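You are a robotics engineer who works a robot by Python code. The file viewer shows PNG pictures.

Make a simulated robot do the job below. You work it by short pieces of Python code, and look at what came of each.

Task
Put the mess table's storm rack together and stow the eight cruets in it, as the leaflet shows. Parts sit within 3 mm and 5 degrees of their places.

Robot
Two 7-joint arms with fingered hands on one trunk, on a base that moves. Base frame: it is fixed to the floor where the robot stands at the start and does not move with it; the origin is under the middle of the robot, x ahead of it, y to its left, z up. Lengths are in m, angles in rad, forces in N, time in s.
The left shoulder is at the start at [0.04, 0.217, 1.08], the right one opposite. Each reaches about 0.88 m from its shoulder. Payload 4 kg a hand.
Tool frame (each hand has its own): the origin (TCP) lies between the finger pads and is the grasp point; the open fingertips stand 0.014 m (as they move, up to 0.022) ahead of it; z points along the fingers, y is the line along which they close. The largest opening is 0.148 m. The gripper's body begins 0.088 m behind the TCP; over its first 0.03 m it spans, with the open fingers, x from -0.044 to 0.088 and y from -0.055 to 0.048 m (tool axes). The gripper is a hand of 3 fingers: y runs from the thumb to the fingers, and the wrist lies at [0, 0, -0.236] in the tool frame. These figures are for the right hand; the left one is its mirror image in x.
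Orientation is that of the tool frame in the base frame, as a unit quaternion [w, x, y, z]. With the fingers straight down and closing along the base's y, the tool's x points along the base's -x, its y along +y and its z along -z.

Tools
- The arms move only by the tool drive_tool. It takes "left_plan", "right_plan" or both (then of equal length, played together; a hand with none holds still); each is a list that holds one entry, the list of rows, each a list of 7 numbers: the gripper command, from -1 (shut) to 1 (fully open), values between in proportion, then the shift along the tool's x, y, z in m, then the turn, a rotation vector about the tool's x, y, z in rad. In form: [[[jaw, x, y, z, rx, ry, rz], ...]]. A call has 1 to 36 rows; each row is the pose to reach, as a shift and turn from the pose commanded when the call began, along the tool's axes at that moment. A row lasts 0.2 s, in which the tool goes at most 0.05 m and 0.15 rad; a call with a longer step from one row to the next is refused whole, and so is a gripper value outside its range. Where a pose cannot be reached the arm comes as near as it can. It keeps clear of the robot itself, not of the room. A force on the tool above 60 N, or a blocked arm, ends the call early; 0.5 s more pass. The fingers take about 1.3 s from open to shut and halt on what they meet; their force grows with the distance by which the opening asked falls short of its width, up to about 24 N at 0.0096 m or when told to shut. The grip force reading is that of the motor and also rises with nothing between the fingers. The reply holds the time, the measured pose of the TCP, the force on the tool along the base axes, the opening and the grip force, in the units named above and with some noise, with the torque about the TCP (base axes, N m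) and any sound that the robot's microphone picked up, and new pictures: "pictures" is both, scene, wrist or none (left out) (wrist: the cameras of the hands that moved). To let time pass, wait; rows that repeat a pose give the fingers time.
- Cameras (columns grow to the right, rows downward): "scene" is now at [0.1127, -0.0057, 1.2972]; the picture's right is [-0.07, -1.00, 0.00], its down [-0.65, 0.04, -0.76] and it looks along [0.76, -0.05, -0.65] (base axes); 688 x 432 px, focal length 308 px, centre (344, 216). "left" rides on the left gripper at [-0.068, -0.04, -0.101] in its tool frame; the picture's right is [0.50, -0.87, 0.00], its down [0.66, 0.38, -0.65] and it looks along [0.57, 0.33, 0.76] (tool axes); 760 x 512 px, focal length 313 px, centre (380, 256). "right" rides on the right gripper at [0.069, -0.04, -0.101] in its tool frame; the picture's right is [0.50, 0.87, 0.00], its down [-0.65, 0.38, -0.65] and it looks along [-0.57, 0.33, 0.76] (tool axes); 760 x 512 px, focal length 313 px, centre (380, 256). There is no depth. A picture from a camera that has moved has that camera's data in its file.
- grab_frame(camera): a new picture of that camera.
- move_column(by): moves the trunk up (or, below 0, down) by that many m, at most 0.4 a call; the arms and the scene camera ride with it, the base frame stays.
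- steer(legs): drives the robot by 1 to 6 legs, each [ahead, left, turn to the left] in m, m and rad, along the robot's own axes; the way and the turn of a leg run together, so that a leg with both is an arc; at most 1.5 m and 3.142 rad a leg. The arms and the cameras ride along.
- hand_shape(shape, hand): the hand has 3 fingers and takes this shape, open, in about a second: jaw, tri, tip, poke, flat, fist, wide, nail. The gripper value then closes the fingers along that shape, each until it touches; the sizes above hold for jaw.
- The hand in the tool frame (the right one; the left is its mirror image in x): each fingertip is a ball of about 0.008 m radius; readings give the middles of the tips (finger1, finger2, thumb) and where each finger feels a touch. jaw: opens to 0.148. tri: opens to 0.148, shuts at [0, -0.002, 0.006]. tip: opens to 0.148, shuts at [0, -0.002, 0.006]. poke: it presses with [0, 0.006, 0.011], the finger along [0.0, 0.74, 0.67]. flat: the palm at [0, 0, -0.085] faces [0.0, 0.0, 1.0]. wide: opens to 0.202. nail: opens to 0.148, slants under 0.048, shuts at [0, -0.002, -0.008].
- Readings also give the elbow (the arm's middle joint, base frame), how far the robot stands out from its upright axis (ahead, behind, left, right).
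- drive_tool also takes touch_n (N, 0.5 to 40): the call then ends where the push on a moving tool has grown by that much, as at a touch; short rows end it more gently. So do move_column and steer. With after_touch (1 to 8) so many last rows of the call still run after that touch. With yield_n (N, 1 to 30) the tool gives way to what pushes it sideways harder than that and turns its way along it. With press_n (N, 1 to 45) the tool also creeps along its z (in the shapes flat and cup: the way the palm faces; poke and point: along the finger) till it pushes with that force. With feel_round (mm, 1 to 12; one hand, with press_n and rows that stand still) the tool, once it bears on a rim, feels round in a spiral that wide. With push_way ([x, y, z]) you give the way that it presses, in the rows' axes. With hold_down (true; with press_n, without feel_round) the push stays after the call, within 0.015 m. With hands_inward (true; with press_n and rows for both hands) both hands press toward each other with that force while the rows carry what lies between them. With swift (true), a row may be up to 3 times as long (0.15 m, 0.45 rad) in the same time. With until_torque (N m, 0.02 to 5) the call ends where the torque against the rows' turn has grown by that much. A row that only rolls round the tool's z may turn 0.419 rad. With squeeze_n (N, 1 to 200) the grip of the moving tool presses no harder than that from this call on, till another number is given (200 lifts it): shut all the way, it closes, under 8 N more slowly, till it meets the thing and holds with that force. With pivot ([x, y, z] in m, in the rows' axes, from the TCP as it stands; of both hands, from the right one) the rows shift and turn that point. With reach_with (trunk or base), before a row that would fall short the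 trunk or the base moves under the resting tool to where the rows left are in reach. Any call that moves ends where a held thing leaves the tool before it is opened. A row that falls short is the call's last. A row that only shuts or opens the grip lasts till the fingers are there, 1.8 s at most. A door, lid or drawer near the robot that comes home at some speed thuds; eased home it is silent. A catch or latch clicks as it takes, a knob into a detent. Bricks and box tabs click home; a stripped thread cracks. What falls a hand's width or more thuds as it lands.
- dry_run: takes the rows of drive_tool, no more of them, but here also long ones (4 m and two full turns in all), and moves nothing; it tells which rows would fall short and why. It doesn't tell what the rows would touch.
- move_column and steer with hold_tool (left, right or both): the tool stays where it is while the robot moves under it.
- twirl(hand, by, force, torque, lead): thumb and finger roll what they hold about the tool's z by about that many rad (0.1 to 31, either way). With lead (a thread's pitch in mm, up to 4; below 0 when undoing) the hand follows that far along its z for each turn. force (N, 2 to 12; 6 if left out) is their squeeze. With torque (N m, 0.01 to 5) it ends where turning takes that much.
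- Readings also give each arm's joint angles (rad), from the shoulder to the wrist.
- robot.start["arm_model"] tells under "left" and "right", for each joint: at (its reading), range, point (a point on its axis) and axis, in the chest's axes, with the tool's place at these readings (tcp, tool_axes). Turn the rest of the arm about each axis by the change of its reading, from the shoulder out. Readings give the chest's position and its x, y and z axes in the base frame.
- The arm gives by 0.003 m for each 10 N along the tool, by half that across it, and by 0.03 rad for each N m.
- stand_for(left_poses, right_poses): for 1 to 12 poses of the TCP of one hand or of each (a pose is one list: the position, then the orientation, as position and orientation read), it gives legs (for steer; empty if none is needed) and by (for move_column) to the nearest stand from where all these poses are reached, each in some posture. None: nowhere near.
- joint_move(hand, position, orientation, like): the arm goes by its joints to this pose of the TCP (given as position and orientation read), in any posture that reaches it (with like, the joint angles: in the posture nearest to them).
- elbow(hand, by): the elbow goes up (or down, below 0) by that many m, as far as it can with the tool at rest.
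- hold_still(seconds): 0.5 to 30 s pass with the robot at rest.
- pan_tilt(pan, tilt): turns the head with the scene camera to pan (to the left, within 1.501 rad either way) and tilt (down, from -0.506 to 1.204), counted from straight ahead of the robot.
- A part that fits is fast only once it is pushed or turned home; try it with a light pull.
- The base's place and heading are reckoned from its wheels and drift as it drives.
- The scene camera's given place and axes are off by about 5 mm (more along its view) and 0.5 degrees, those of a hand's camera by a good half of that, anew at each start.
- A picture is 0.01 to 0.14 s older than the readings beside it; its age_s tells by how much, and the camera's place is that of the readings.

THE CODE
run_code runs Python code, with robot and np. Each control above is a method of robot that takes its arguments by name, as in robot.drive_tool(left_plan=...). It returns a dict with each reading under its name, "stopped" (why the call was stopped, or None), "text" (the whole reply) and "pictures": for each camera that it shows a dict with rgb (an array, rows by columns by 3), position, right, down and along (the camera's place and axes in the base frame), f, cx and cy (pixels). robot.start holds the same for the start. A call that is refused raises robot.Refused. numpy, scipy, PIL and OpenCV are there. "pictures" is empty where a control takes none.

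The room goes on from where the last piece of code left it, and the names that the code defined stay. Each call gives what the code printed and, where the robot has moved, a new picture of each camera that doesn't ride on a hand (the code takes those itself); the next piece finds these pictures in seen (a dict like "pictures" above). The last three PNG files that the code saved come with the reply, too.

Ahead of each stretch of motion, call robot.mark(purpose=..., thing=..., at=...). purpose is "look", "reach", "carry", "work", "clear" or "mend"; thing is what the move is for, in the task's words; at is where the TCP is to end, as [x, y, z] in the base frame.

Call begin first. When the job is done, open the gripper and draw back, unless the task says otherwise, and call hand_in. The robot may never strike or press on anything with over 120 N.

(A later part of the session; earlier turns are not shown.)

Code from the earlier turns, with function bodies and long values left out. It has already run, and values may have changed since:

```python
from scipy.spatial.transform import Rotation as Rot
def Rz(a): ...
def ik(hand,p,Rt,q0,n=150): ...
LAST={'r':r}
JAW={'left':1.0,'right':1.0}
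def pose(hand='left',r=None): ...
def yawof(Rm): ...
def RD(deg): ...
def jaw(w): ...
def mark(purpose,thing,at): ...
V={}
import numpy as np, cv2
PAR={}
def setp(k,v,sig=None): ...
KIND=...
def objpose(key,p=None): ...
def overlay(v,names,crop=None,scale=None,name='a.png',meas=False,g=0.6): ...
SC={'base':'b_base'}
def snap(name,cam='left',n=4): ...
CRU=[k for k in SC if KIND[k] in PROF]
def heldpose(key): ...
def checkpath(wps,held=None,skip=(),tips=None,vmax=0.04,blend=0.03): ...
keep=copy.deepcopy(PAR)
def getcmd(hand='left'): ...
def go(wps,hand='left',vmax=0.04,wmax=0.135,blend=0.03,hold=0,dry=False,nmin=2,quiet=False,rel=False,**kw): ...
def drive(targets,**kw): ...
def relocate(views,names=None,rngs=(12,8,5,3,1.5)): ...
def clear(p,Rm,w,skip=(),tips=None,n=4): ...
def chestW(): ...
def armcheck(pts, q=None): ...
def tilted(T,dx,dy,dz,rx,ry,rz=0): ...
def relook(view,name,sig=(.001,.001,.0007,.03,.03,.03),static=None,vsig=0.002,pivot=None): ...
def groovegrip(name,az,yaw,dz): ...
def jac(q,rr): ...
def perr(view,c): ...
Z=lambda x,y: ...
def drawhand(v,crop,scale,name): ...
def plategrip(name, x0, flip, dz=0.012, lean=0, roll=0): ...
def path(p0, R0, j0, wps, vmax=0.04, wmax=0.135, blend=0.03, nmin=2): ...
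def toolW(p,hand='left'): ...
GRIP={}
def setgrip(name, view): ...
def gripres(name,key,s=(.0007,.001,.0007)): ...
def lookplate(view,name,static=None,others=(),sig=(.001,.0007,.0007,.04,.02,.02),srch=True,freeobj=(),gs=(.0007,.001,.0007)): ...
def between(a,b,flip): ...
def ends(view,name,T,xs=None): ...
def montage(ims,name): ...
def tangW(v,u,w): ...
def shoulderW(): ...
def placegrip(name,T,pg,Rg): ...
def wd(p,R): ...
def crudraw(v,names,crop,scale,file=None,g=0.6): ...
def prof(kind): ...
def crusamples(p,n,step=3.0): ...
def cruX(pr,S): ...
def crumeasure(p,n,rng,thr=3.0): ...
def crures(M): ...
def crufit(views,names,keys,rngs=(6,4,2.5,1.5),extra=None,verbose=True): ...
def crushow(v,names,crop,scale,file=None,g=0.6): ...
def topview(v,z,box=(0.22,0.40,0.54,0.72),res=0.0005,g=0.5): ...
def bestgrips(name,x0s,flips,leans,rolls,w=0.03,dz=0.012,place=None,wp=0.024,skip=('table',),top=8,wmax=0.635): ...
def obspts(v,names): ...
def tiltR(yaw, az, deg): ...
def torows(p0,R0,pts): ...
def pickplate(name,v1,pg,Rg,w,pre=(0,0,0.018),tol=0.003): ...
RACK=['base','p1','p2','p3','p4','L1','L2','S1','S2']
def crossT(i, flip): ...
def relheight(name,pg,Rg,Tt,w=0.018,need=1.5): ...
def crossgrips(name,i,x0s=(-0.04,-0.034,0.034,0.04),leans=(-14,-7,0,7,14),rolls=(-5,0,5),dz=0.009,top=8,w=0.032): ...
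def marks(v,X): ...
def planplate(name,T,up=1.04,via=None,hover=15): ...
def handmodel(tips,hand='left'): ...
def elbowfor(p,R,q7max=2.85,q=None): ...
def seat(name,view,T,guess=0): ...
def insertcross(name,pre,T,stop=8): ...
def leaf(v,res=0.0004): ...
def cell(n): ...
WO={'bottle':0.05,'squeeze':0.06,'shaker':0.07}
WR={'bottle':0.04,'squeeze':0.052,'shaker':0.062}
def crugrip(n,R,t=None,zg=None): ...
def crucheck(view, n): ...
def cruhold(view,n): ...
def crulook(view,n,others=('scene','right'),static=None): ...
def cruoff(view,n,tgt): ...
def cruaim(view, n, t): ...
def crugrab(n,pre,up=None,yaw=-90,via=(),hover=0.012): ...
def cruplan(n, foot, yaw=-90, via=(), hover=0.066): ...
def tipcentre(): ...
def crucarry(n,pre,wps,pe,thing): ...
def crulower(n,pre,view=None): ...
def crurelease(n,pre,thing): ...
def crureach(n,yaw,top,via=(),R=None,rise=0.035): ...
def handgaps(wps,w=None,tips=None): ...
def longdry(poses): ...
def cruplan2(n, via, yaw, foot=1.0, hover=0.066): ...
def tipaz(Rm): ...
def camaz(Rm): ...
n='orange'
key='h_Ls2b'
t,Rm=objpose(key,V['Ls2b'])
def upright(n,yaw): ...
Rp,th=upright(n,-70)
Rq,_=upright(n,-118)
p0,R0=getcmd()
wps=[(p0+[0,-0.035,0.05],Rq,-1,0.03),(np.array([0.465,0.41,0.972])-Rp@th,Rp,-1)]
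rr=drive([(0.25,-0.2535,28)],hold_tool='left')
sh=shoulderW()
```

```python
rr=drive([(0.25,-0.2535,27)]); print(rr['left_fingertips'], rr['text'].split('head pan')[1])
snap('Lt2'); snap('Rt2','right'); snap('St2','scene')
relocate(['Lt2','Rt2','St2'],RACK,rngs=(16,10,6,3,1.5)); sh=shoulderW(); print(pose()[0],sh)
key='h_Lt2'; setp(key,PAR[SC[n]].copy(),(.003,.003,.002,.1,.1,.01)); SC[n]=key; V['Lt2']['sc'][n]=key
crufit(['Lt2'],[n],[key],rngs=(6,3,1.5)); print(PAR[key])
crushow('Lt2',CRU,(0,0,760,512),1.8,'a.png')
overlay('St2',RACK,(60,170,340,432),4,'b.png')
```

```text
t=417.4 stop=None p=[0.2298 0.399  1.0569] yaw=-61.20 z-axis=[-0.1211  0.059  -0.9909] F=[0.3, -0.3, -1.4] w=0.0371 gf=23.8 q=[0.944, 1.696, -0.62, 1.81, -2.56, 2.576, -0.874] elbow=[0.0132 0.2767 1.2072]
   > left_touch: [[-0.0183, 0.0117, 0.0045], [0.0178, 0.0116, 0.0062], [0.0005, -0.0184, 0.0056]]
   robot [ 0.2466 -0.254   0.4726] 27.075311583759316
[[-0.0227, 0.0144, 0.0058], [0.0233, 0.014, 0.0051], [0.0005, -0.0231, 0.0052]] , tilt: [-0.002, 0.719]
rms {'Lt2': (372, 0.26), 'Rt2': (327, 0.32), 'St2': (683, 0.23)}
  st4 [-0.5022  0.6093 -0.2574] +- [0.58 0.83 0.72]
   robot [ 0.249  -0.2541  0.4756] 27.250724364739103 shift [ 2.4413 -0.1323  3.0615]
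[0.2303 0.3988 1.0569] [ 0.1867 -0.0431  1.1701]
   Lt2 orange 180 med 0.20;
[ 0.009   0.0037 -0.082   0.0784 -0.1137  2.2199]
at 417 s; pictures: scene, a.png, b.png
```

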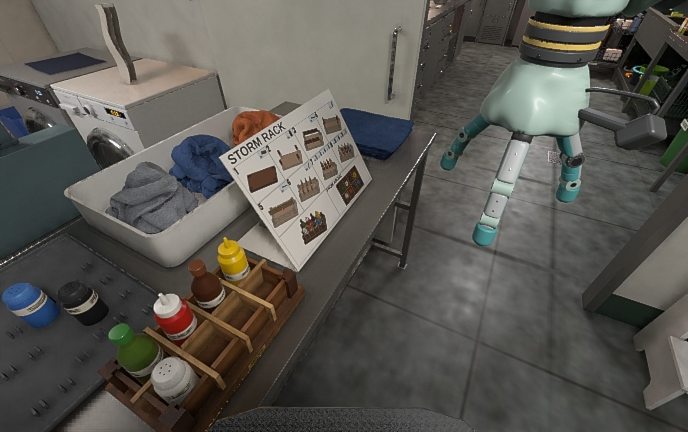

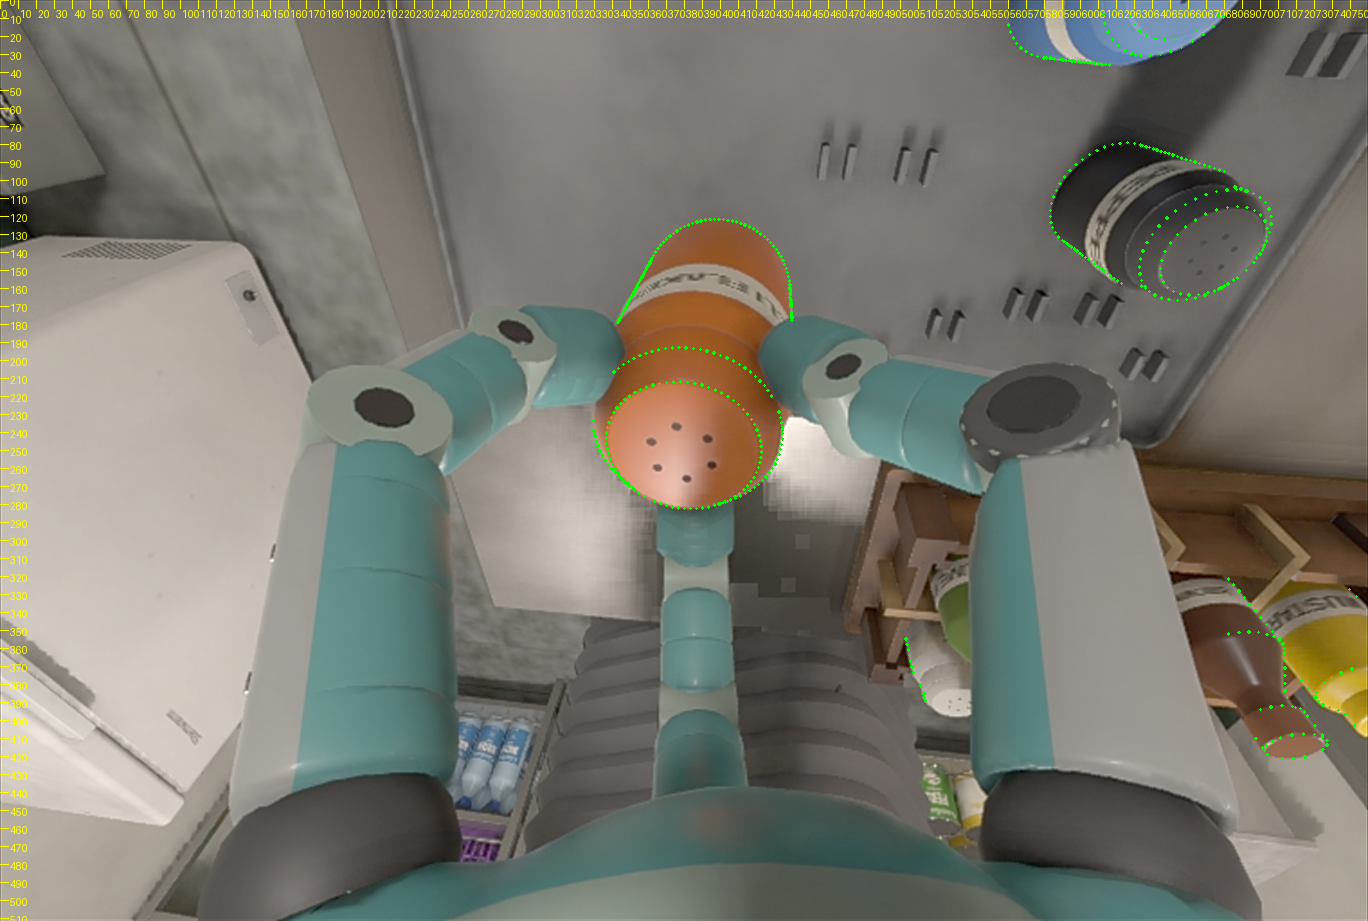

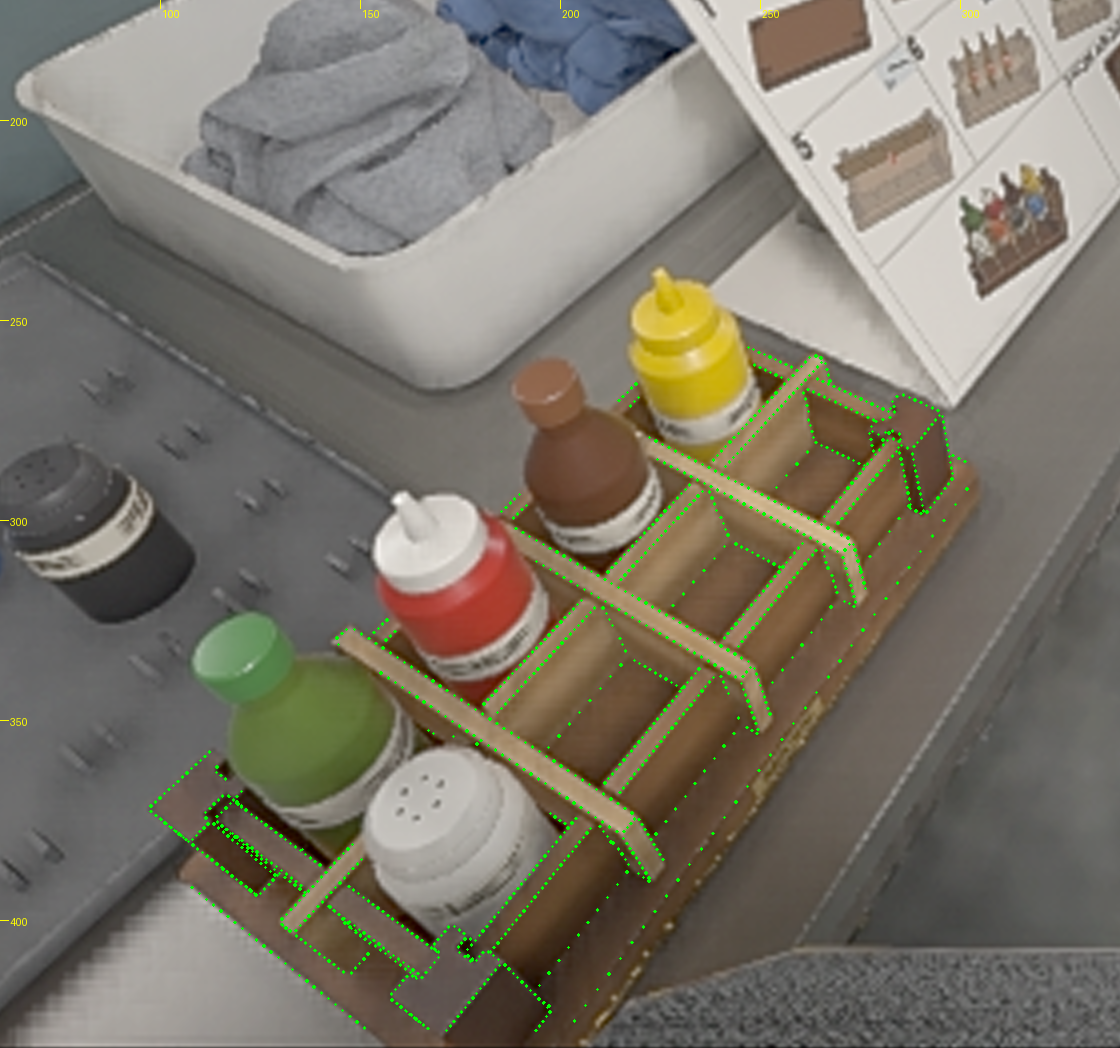

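```python
def cruplan3(n,via,yaw,foot=1.005,hover=0.066):
    Rp,th=upright(n,yaw); at=lambda f: np.array(f,float)-Rp@th; c=cell(n)
    wps=[(at(v),Rp,-1) for v in via]+[(at([c[0],c[1]-0.002,foot]),Rp,-1),(at(c+[0,0,hover+0.03]),Rp,-1,0.02),(at(c+[0,0,hover]),Rp,-1,0.01)]
    full=wps+[(at(c),Rp,-1)]
    checkpath(full,held=n,skip=('base','cA','cB','cC','D','L1')); handgaps(full,tips=LAST['r']['left_fingertips']); print('  open',clear(at(c),Rp,WR[KIND[n]])); armcheck(go(full,dry=True,vmax=0.035)); return wps,at(c)
for yw in (-72,-68):
    wps,pe=cruplan3(n,[(0.365,0.23,1.008)],yw,foot=1.008)
```

```text
clear ('hand', 'red') (13.9, array([0.468, 0.106, 0.928]))
  clear ('orange', 'red') (18.1, array([0.468, 0.106, 0.988]))
  clear ('orange', 'white') (18.4, array([0.468, 0.106, 0.988]))
  clear ('hand', 'white') (20.7, array([0.468, 0.106, 0.928]))
  clear ('hand', 'green') (24.7, array([0.468, 0.106, 0.933]))
  clear ('orange', 'green') (25.3, array([0.4  , 0.19 , 1.091]))
  hand red (13.9, array([0.468, 0.106, 0.928]))
  hand L1 (19.6, array([0.468, 0.106, 0.928]))
  hand cC (19.8, array([0.468, 0.106, 0.928]))
  hand white (20.7, array([0.468, 0.106, 0.928]))
  hand green (24.7, array([0.468, 0.106, 0.933]))
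  open [('red', 13.4), ('cC', 17.5), ('L1', 17.9), ('white', 19.0)]
21 rows: every row is in reach
  arm: least clearance (np.float64(0.121), 'red') ik error 0.0144 last q [ 1.69  0.81 -1.76  2.28 -2.14  1.91  0.68] elbow [0.3162 0.2985 1.1979]
  clear ('hand', 'red') (16.4, array([0.468, 0.106, 0.928]))
  clear ('orange', 'red') (18.0, array([0.468, 0.106, 1.   ]))
  clear ('orange', 'white') (18.3, array([0.468, 0.106, 0.988]))
  clear ('hand', 'white') (18.5, array([0.468, 0.106, 0.928]))
  clear ('hand', 'brown') (23.8, array([0.468, 0.106, 0.928]))
  clear ('hand', 'green') (25.1, array([0.468, 0.106, 0.933]))
  hand red (16.4, array([0.468, 0.106, 0.928]))
  hand white (18.5, array([0.468, 0.106, 0.928]))
  hand L1 (19.5, array([0.468, 0.106, 0.928]))
  hand cC (20.0, array([0.468, 0.106, 0.928]))
  hand brown (23.8, array([0.468, 0.106, 0.928]))
  open [('red', 16.4), ('white', 16.5), ('cC', 17.4), ('L1', 17.9)]
21 rows: every row is in reach
  arm: least clearance (np.float64(0.121), 'red') ik error 0.0119 last q [ 1.7   0.81 -1.77  2.27 -2.12  1.89  0.75] elbow [0.3156 0.2986 1.2003]
at 417 s; pictures: scene
```

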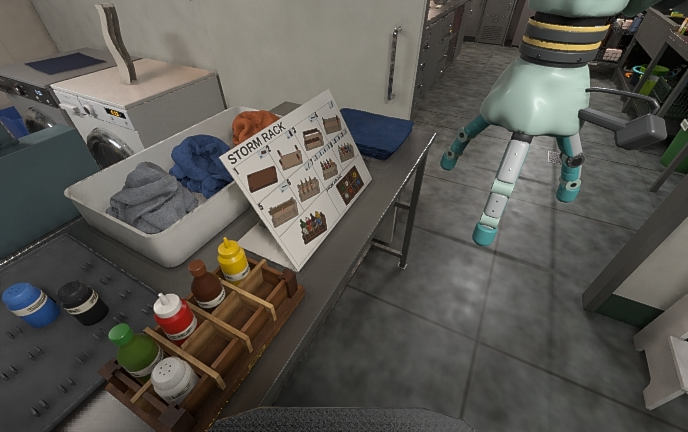

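```python
Rp,th=upright(n,-68); c=cell(n); at=lambda f: np.array(f,float)-Rp@th
mid=lambda A,B,f: A@Rot.from_rotvec(Rot.from_matrix(A.T@B).as_rotvec()*f).as_matrix()
wps=[(at((0.365,0.23,1.011)),mid(Rp,RD(-68),0.6),-1),(at([c[0],c[1]-0.004,1.01]),mid(Rp,RD(-68),0.4),-1),(at(c+[0,0,0.096]),Rp,-1,0.02),(at(c+[0,0,0.066]),Rp,-1,0.01)]
pe=at(c); full=wps+[(pe,Rp,-1)]
checkpath(full,held=n,skip=('base','cA','cB','cC','D','L1')); armcheck(go(full,dry=True,vmax=0.035))
```

```text
clear ('hand', 'red') (16.4, array([0.468, 0.106, 0.928]))
  clear ('orange', 'red') (18.0, array([0.468, 0.106, 0.996]))
  clear ('orange', 'white') (18.3, array([0.468, 0.106, 0.996]))
  clear ('hand', 'white') (18.5, array([0.468, 0.106, 0.928]))
  clear ('hand', 'brown') (23.8, array([0.468, 0.106, 0.928]))
  clear ('hand', 'green') (25.1, array([0.468, 0.106, 0.931]))
21 rows: every row is in reach
  arm: least clearance (np.float64(0.105), 'green') ik error 0.0258 last q [ 1.46  0.82 -1.46  2.27 -2.34  2.21  0.58] elbow [0.3136 0.2996 1.1432]
at 417 s; pictures: scene
```

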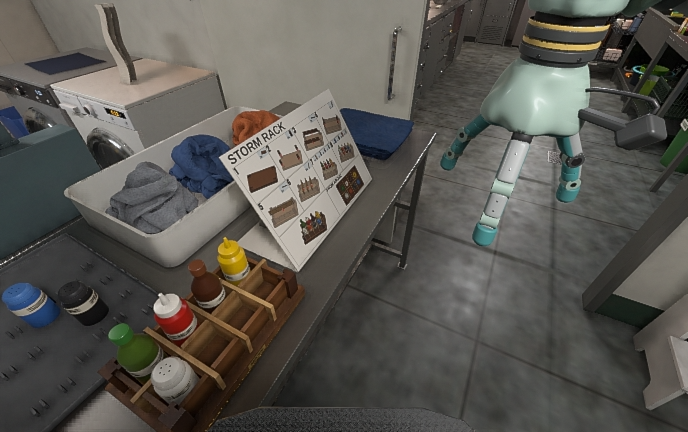

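```python
c_,Rc_=chestW(); q=np.array([1.8,1.3,-1.6,2.1,-2.1,2.2,-0.1])
for w_ in wps:
    q,e,el=ik('left',Rc_.T@(w_[0]-c_),Rc_.T@w_[1],q); print(np.round(q,2),round(e,4))
crucarry(n,'Lt',wps,pe,'orange shaker')
crushow('St3',[n],(80,190,320,432),4,'b.png')
```

```text
[ 2.07  1.29 -1.57  2.16 -2.18  2.52 -0.16] 0.0001
[ 1.86  0.81 -1.36  2.17 -2.03  2.39  0.44] 0.0
[ 1.72  0.81 -1.44  2.23 -2.13  2.31  0.52] 0.0002
[ 1.65  0.81 -1.46  2.25 -2.18  2.26  0.55] 0.0
t=422.8 stop=None p=[0.4666 0.1048 0.9963] yaw=-67.87 z-axis=[-0.114   0.0759 -0.9906] F=[0.0, 0.7, -0.9] w=0.0371 gf=23.9 q=[2.133, 0.759, -2.059, 2.276, -1.773, 1.663, 0.778] elbow=[0.301  0.2752 1.309 ]
   > left_touch: [[-0.0191, 0.0121, 0.0048], [0.0193, 0.0119, 0.0058], [-0.0003, -0.0195, 0.0061]]
   > left joints allow a turn about the tool's z of: [3.665, -2.269]
   tips [[-0.0227, 0.0144, 0.0058], [0.0233, 0.014, 0.0051], [0.0005, -0.0231, 0.0052]]
   Lt3 orange 176 med 0.16;   St3 orange 44 med 0.28;
   held [ 0.008   0.0039 -0.0816  0.0727 -0.1089  2.2196] v [ 0.1  0.2 -1.4 -2.5  0.4  0.6] slip [-0.8 -0.9 -3.1]
   foot off, mm [-1.4 -0.1  1.1] lean deg [ 0.31 -0.05]
   lag [ 1.5531  1.1274 -1.9692]
at 423 s; pictures: scene, a.png, b.png
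```

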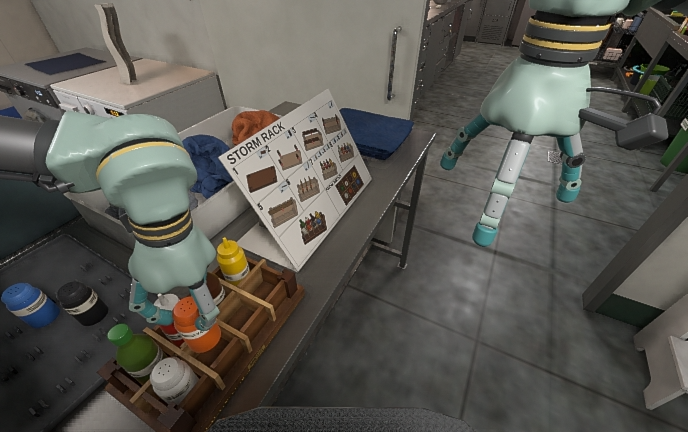

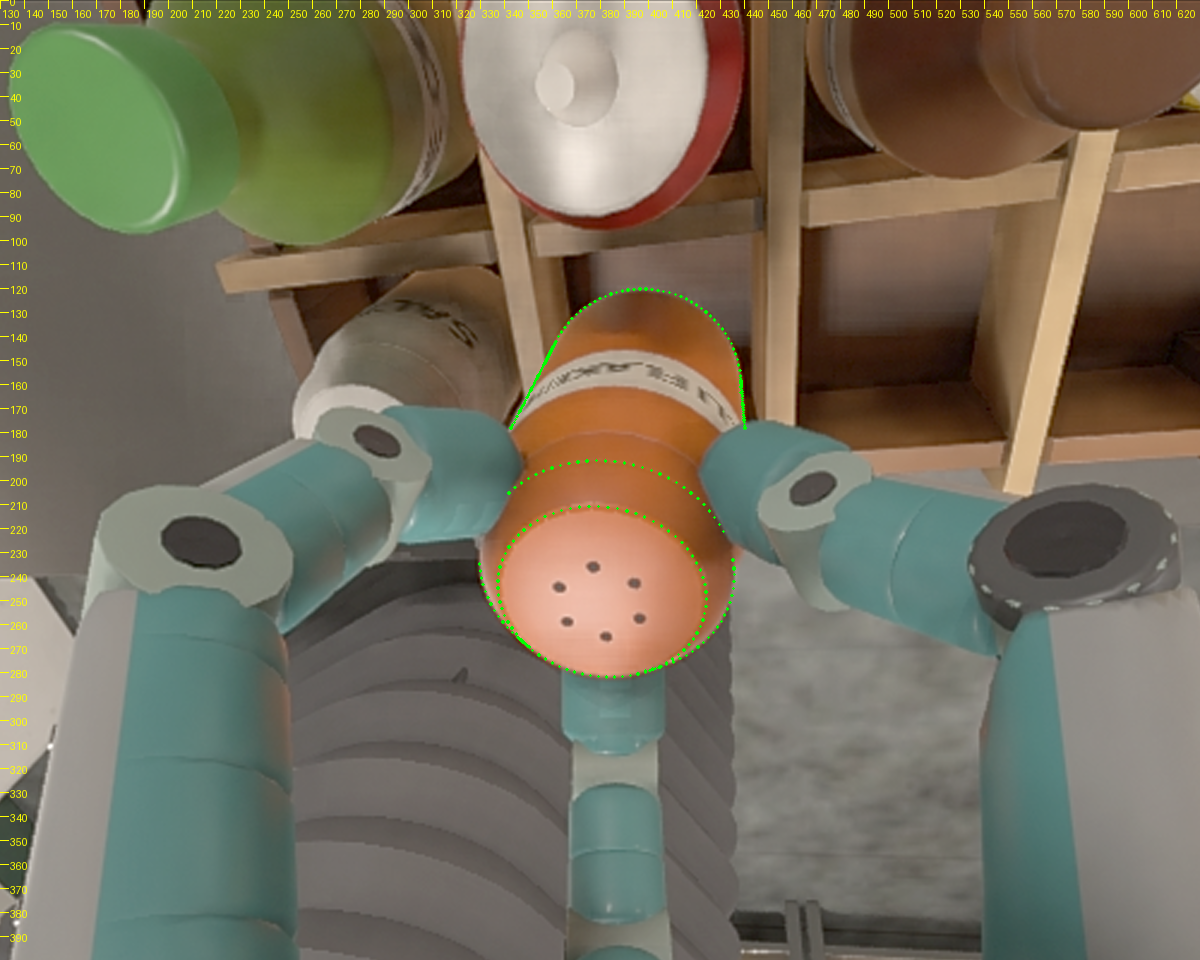

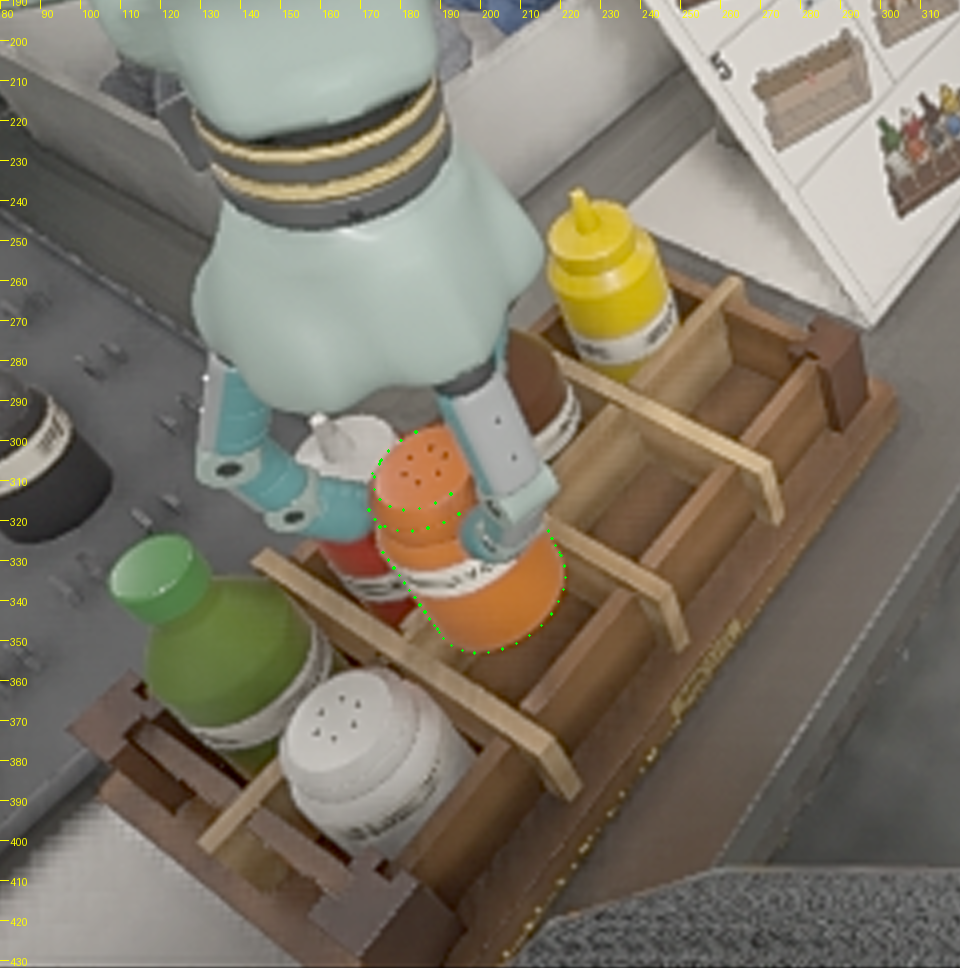

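```python
e=crulower(n,'Lt'); crushow('St4',[n],(80,190,320,432),4,'b.png')
```

```text
t=426.8 stop=stopped in row 17 (left hand): the force on the tool changed by as much as was asked; the commanded pose now lies on the row's line, as far along as the tool got p=[0.4686 0.1053 0.9299] yaw=-67.97 z-axis=[-0.1125  0.0774 -0.9906] F=[-0.3, 0.2, -1.9] w=0.0373 gf=24.3 q=[1.972, 0.749, -2.11, 2.293, -1.929, 1.566, 0.892] elbow=[0.3211 0.2865 1.2664]
   > left_touch: [[-0.0192, 0.0135, 0.005], [0.0189, 0.0113, 0.0061], [-0.0001, -0.0203, 0.0056]]
   > left joints allow a turn about the tool's z of: [3.84, -2.793]
   > stopped in row 17 (left hand): the force on the tool changed by as much as was asked; the commanded pose now lies on the row's line, as far along as the tool got
   Lt4 orange 153 med 0.21;   St4 orange 22 med 0.16;
   held [ 0.0077  0.0039 -0.0816  0.0714 -0.1026  2.2193] v [-1.7  0.3 -1.3 -0.9  1.7  1.1] slip [-0.6 -0.9 -3.2]
   foot off, mm [-1.4  0.8  0.8] lean deg [ 0.52 -0.37]
at 427 s; pictures: scene, a.png, b.png
```

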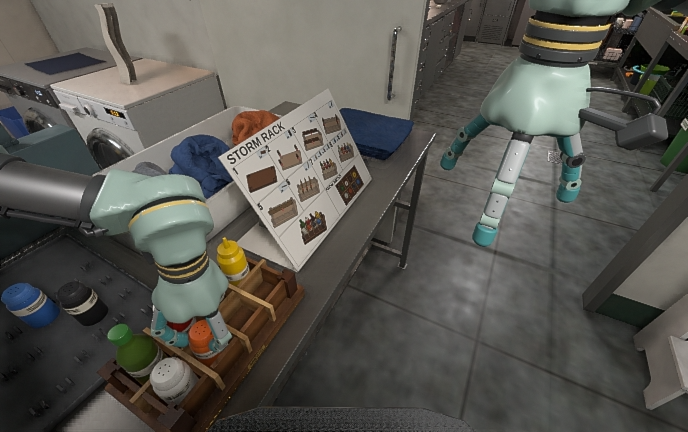

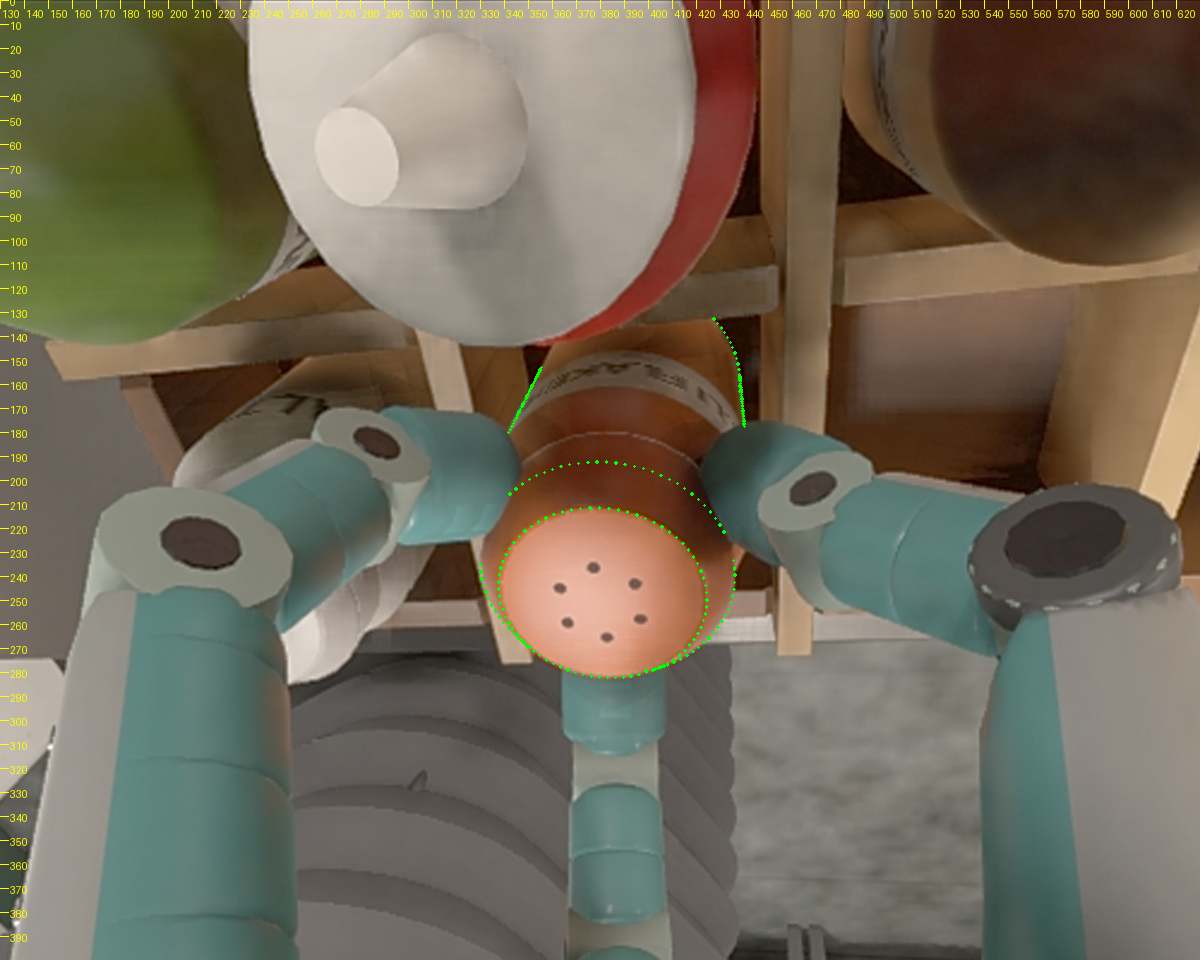

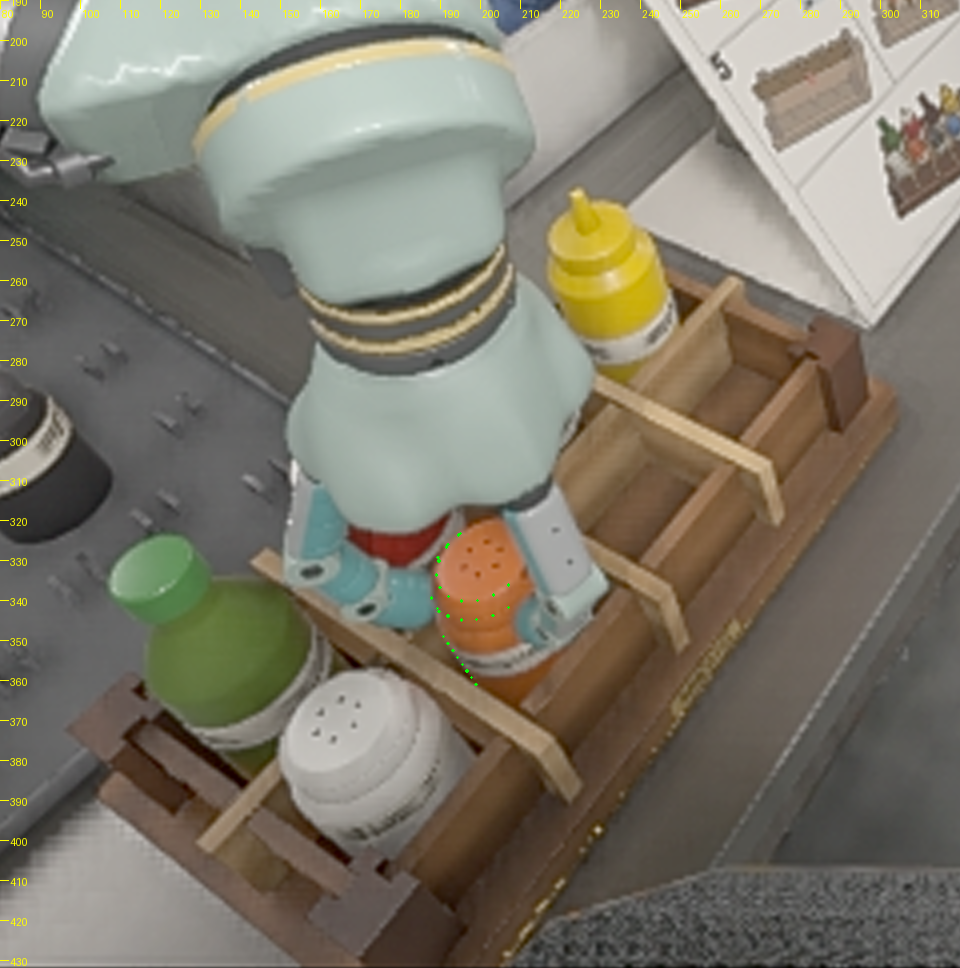

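```python
overlay('Lt4',RACK,(130,0,690,330),2.4,'a.png')
for k in ('cA','cC','cB','D','L1','L2','S1','S2'): 
    t,Rm=objpose(SC[k]); print(k,t,np.round(np.degrees(Rot.from_matrix(Rm).as_rotvec()),1))
print([ (k,cell(k)) for k in ('white','orange','black','blue')])
```

```text
cA [0.4313 0.139  0.8464] [ 0.8  0.8 89.5]
cC [0.4983 0.1401 0.8458] [ 1.7  2.2 89.6]
cB [0.5674 0.1395 0.8463] [ 0.  -0.  89.8]
D [0.4997 0.1394 0.8459] [ 0.   0.  -0.2]
L1 [0.4993 0.0714 0.8463] [  0.1  -0.  179.8]
L2 [0.5    0.2068 0.846 ] [-0.7  0.1 -0.1]
S1 [0.3635 0.1397 0.8461] [-0.   0.3 90.3]
S2 [0.6356 0.1388 0.8454] [ 0.1  0.4 89.6]
[('white', array([0.3975, 0.1055, 0.8458])), ('orange', array([0.4655, 0.1053, 0.8458])), ('black', array([0.5335, 0.1051, 0.8458])), ('blue', array([0.6015, 0.1049, 0.8458]))]
at 427 s; pictures: a.png
```

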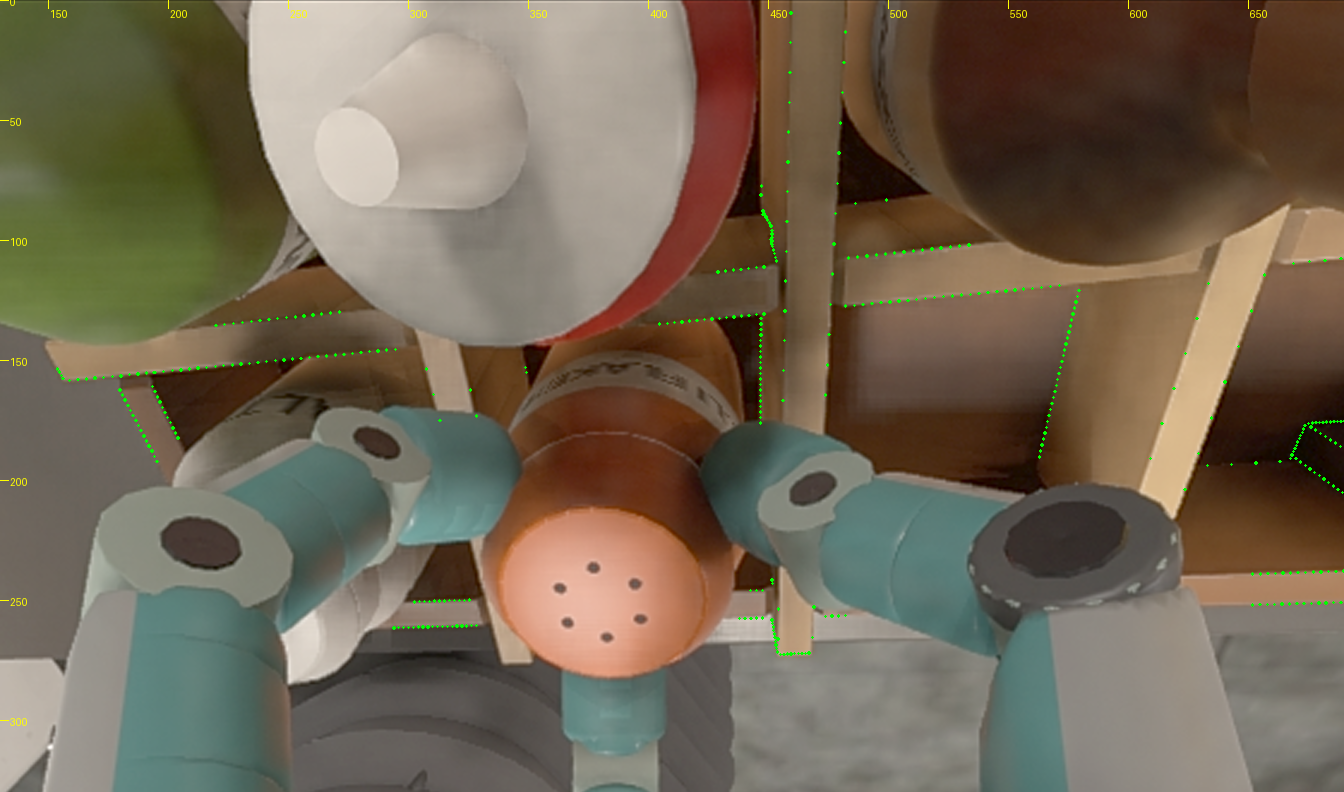

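```python
crurelease(n,'Lt','orange shaker')
crushow('Lt5',CRU,(130,0,630,400),2.4,'a.png')
n='black'; sh=shoulderW()
for yw in (-75,-66,-60,-50,-40):
    Rg=RD(yw); pg=crugrip(n,Rg); print(yw,clear(pg,Rg,0.064,skip=(n,)), clear(cell(n)+[0,0,0.084],Rg,0.054,skip=(n,)))
```

```text
t=428.0 stop=None p=[0.4687 0.1054 0.9297] yaw=-67.96 z-axis=[-0.1111  0.0761 -0.9909] F=[0.1, -0.5, 0.2] w=0.0539 gf=0.1 q=[1.97, 0.749, -2.112, 2.293, -1.929, 1.566, 0.892] elbow=[0.3211 0.2865 1.2664]
   > left_mean force: [-0.05, -0.07, 0.15]
   > right_mean force: [0.21, -0.1, -0.01]
   > left joints allow a turn about the tool's z of: [3.84, -2.793]
   tips [[-0.0299, 0.0184, 0.0064], [0.0317, 0.0174, 0.0058], [0.0, -0.0346, 0.0064]] torque [0.02, -0.01, 0.01]
   Lt5 orange 177 med 0.21;   St5 orange 24 med 0.25;
   stands off, mm [-1.2  0.8  0.6] [0.02 0.14]
-75 [('blue', 21.0), ('clip5', 63.2), ('bin', 68.9), ('table', 69.9)] [('red', 9.4), ('brown', 13.5), ('orange', 17.6), ('cB', 21.2)]
-66 [('blue', 25.5), ('clip5', 65.8), ('table', 69.9), ('bin', 72.0)] [('red', 11.0), ('orange', 11.2), ('yellow', 16.3), ('brown', 20.0)]
-60 [('blue', 29.4), ('clip5', 67.7), ('table', 69.9), ('bin', 74.8)] [('orange', 7.2), ('yellow', 12.7), ('red', 13.7), ('cB', 21.2)]
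-50 [('blue', 36.8), ('table', 69.9), ('clip5', 70.6), ('clip6', 75.1)] [('orange', 1.3), ('yellow', 9.2), ('brown', 16.7), ('red', 20.6)]
-40 [('blue', 44.9), ('clip5', 67.1), ('table', 69.9), ('clip6', 72.8)] [('orange', -2.4), ('brown', 9.6), ('yellow', 9.6), ('L1', 21.4)]
at 428 s; pictures: scene, a.png
```

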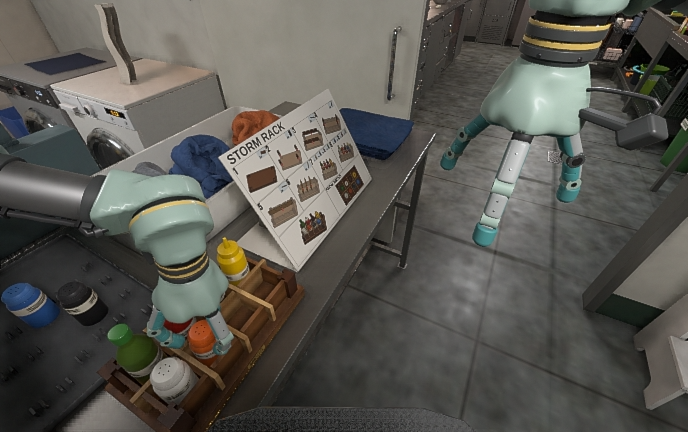

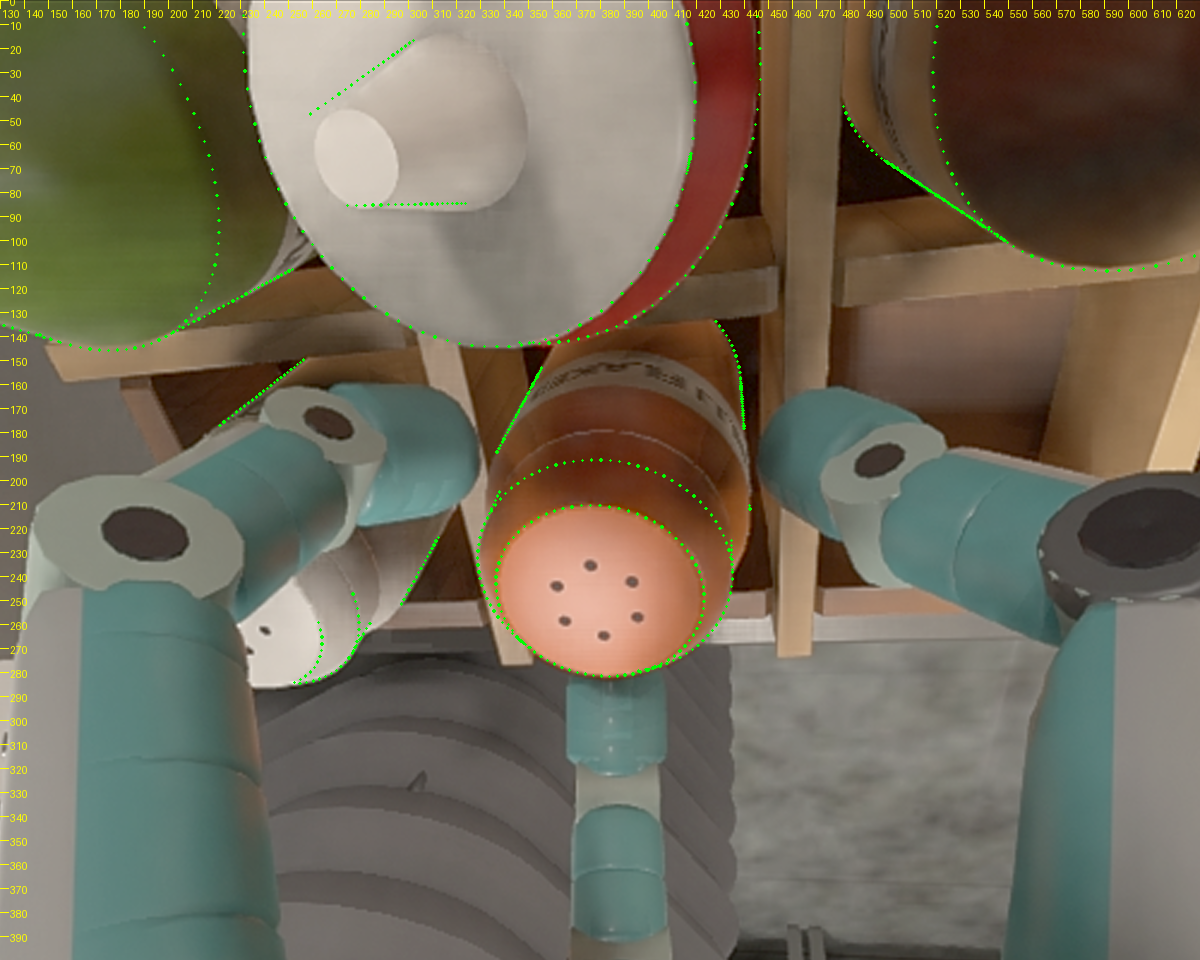

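```python
for k in ('black','blue'):
    out=[]
    for yw in (-78,-74,-70,-66,-62):
        for az,dg in [(0,0)]+[(a,d) for a in (270,300,330,0) for d in (3,5)]:
            Rg=tiltR(yw,az,dg); pp=crugrip(k,Rg,t=cell(k))-[0,0,0.001]
            if k=='blue':
                keep=SC['black']; setp('f_tmpb',[*cell('black'),0,0,0]); SC['black']='f_tmpb'
            cl=clear(pp,Rg,0.054,skip=(k,),n=2)
            if k=='blue': SC['black']=keep
            out.append((cl[0][1],yw,az,dg,cl))
    print(k); [print('  ',o) for o in sorted(out,key=lambda o:-o[0])[:4]+sorted([o for o in out if o[3]==3],key=lambda o:-o[0])[:1]+sorted([o for o in out if o[3]==0],key=lambda o:-o[0])[:1]]
```

```text
black
   (15.3, -70, 330, 5, [('orange', 15.3), ('red', 15.4)])
   (15.0, -74, 300, 5, [('red', 15.0), ('brown', 15.1)])
   (14.8, -70, 300, 5, [('orange', 14.8), ('red', 15.5)])
   (14.7, -74, 330, 5, [('brown', 14.7), ('red', 15.0)])
   (13.4, -70, 300, 3, [('red', 13.4), ('orange', 14.4)])
   (11.0, -66, 0, 0, [('red', 11.0), ('orange', 11.2)])
blue
   (15.1, -70, 0, 5, [('black', 15.1), ('brown', 15.2)])
   (15.0, -70, 330, 5, [('black', 15.0), ('yellow', 16.2)])
   (14.5, -70, 300, 5, [('black', 14.5), ('brown', 16.8)])
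   (14.5, -70, 330, 3, [('black', 14.5), ('brown', 14.8)])
   (14.5, -70, 330, 3, [('black', 14.5), ('brown', 14.8)])
   (12.4, -70, 0, 0, [('brown', 12.4), ('black', 13.8)])
at 428 s; pictures: none, as the robot has not moved
```

```python
n='black'; RS=tiltR(-70,320,4); p0,R0=pose(); pg=crugrip(n,RS,zg=0.0785); w=WO['shaker']
wps=[(p0+[0,0,0.025],R0,JAW['left'],0.015),(np.array([p0[0],p0[1],1.04]),R0,None),(np.array([0.45,0.235,1.04]),RS,jaw(w)),(np.array([pg[0],pg[1]-0.012,0.985]),RS,jaw(w)),(pg+[0,0,0.045],RS,None),(pg+[0,0,0.02],RS,None,0.015),(pg,RS,jaw(w),0.007)]
checkpath(wps); armcheck(go(wps,dry=True))
```

```text
clear ('hand', 'orange') (1.6, array([0.469, 0.105, 0.933]))
  clear ('hand', 'black') (8.9, array([0.417, 0.399, 0.909]))
  clear ('hand', 'red') (17.0, array([0.469, 0.105, 0.933]))
  clear ('hand', 'white') (17.7, array([0.469, 0.105, 0.933]))
  clear ('hand', 'brown') (20.3, array([0.469, 0.105, 0.933]))
  clear ('hand', 'cC') (22.5, array([0.469, 0.105, 0.933]))
19 rows: every row is in reach
  arm: least clearance (np.float64(0.133), 'red') ik error 0.0002 last q [ 2.06  1.17 -2.36  1.59 -1.88  1.53 -0.24] elbow [0.1738 0.3169 1.2287]
at 428 s; pictures: scene
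```

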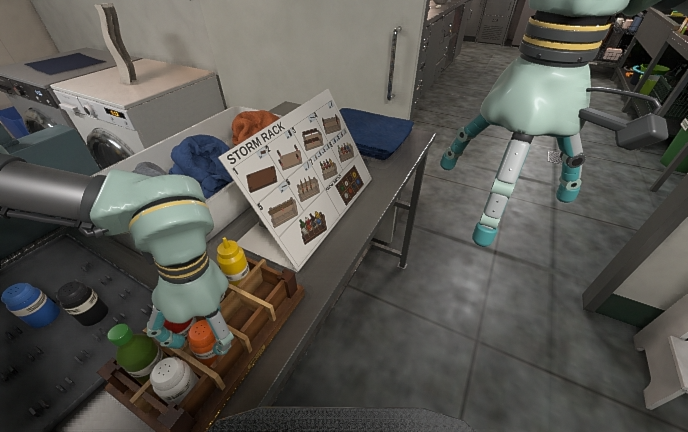

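```python
wps[0]=(p0+[-0.0008,0,0.025],R0,jaw(0.062),0.012)
wps=[(p0+[-0.0004,0,0.003],R0,jaw(0.060),0.003)]+wps
checkpath(wps)
mark('reach','pepper shaker',pg); go(wps); e=crucheck('Lu1',n)
print(getcmd()[0]-pose()[0])
crushow('Lu1',CRU,(130,0,630,400),2.4,'a.png')
```

```text
clear ('hand', 'orange') (2.3, array([0.469, 0.105, 0.93 ]))
  clear ('hand', 'black') (8.9, array([0.417, 0.399, 0.909]))
  clear ('hand', 'white') (16.7, array([0.469, 0.105, 0.93 ]))
  clear ('hand', 'red') (16.7, array([0.469, 0.105, 0.93 ]))
  clear ('hand', 'brown') (19.3, array([0.469, 0.105, 0.93 ]))
  clear ('hand', 'cC') (19.7, array([0.469, 0.105, 0.93 ]))
t=433.2 stop=None p=[0.4177 0.4009 0.9081] yaw=-69.98 z-axis=[-0.0516  0.0443 -0.9977] F=[-0.1, -0.4, -0.5] w=0.0632 gf=0.1 q=[1.974, 1.215, -2.197, 1.607, -1.983, 1.634, -0.272] elbow=[0.1634 0.3194 1.2106]
   > left joints allow a turn about the tool's z of: [2.793, -3.316]
   Lu1 black 131 med 0.26;
   cruet from the tips' middle, mm [ 0.9 -1.3  1. ] model [1.2 0.1]
[-0.0003 -0.0014  0.0005]
at 433 s; pictures: scene, a.png
```

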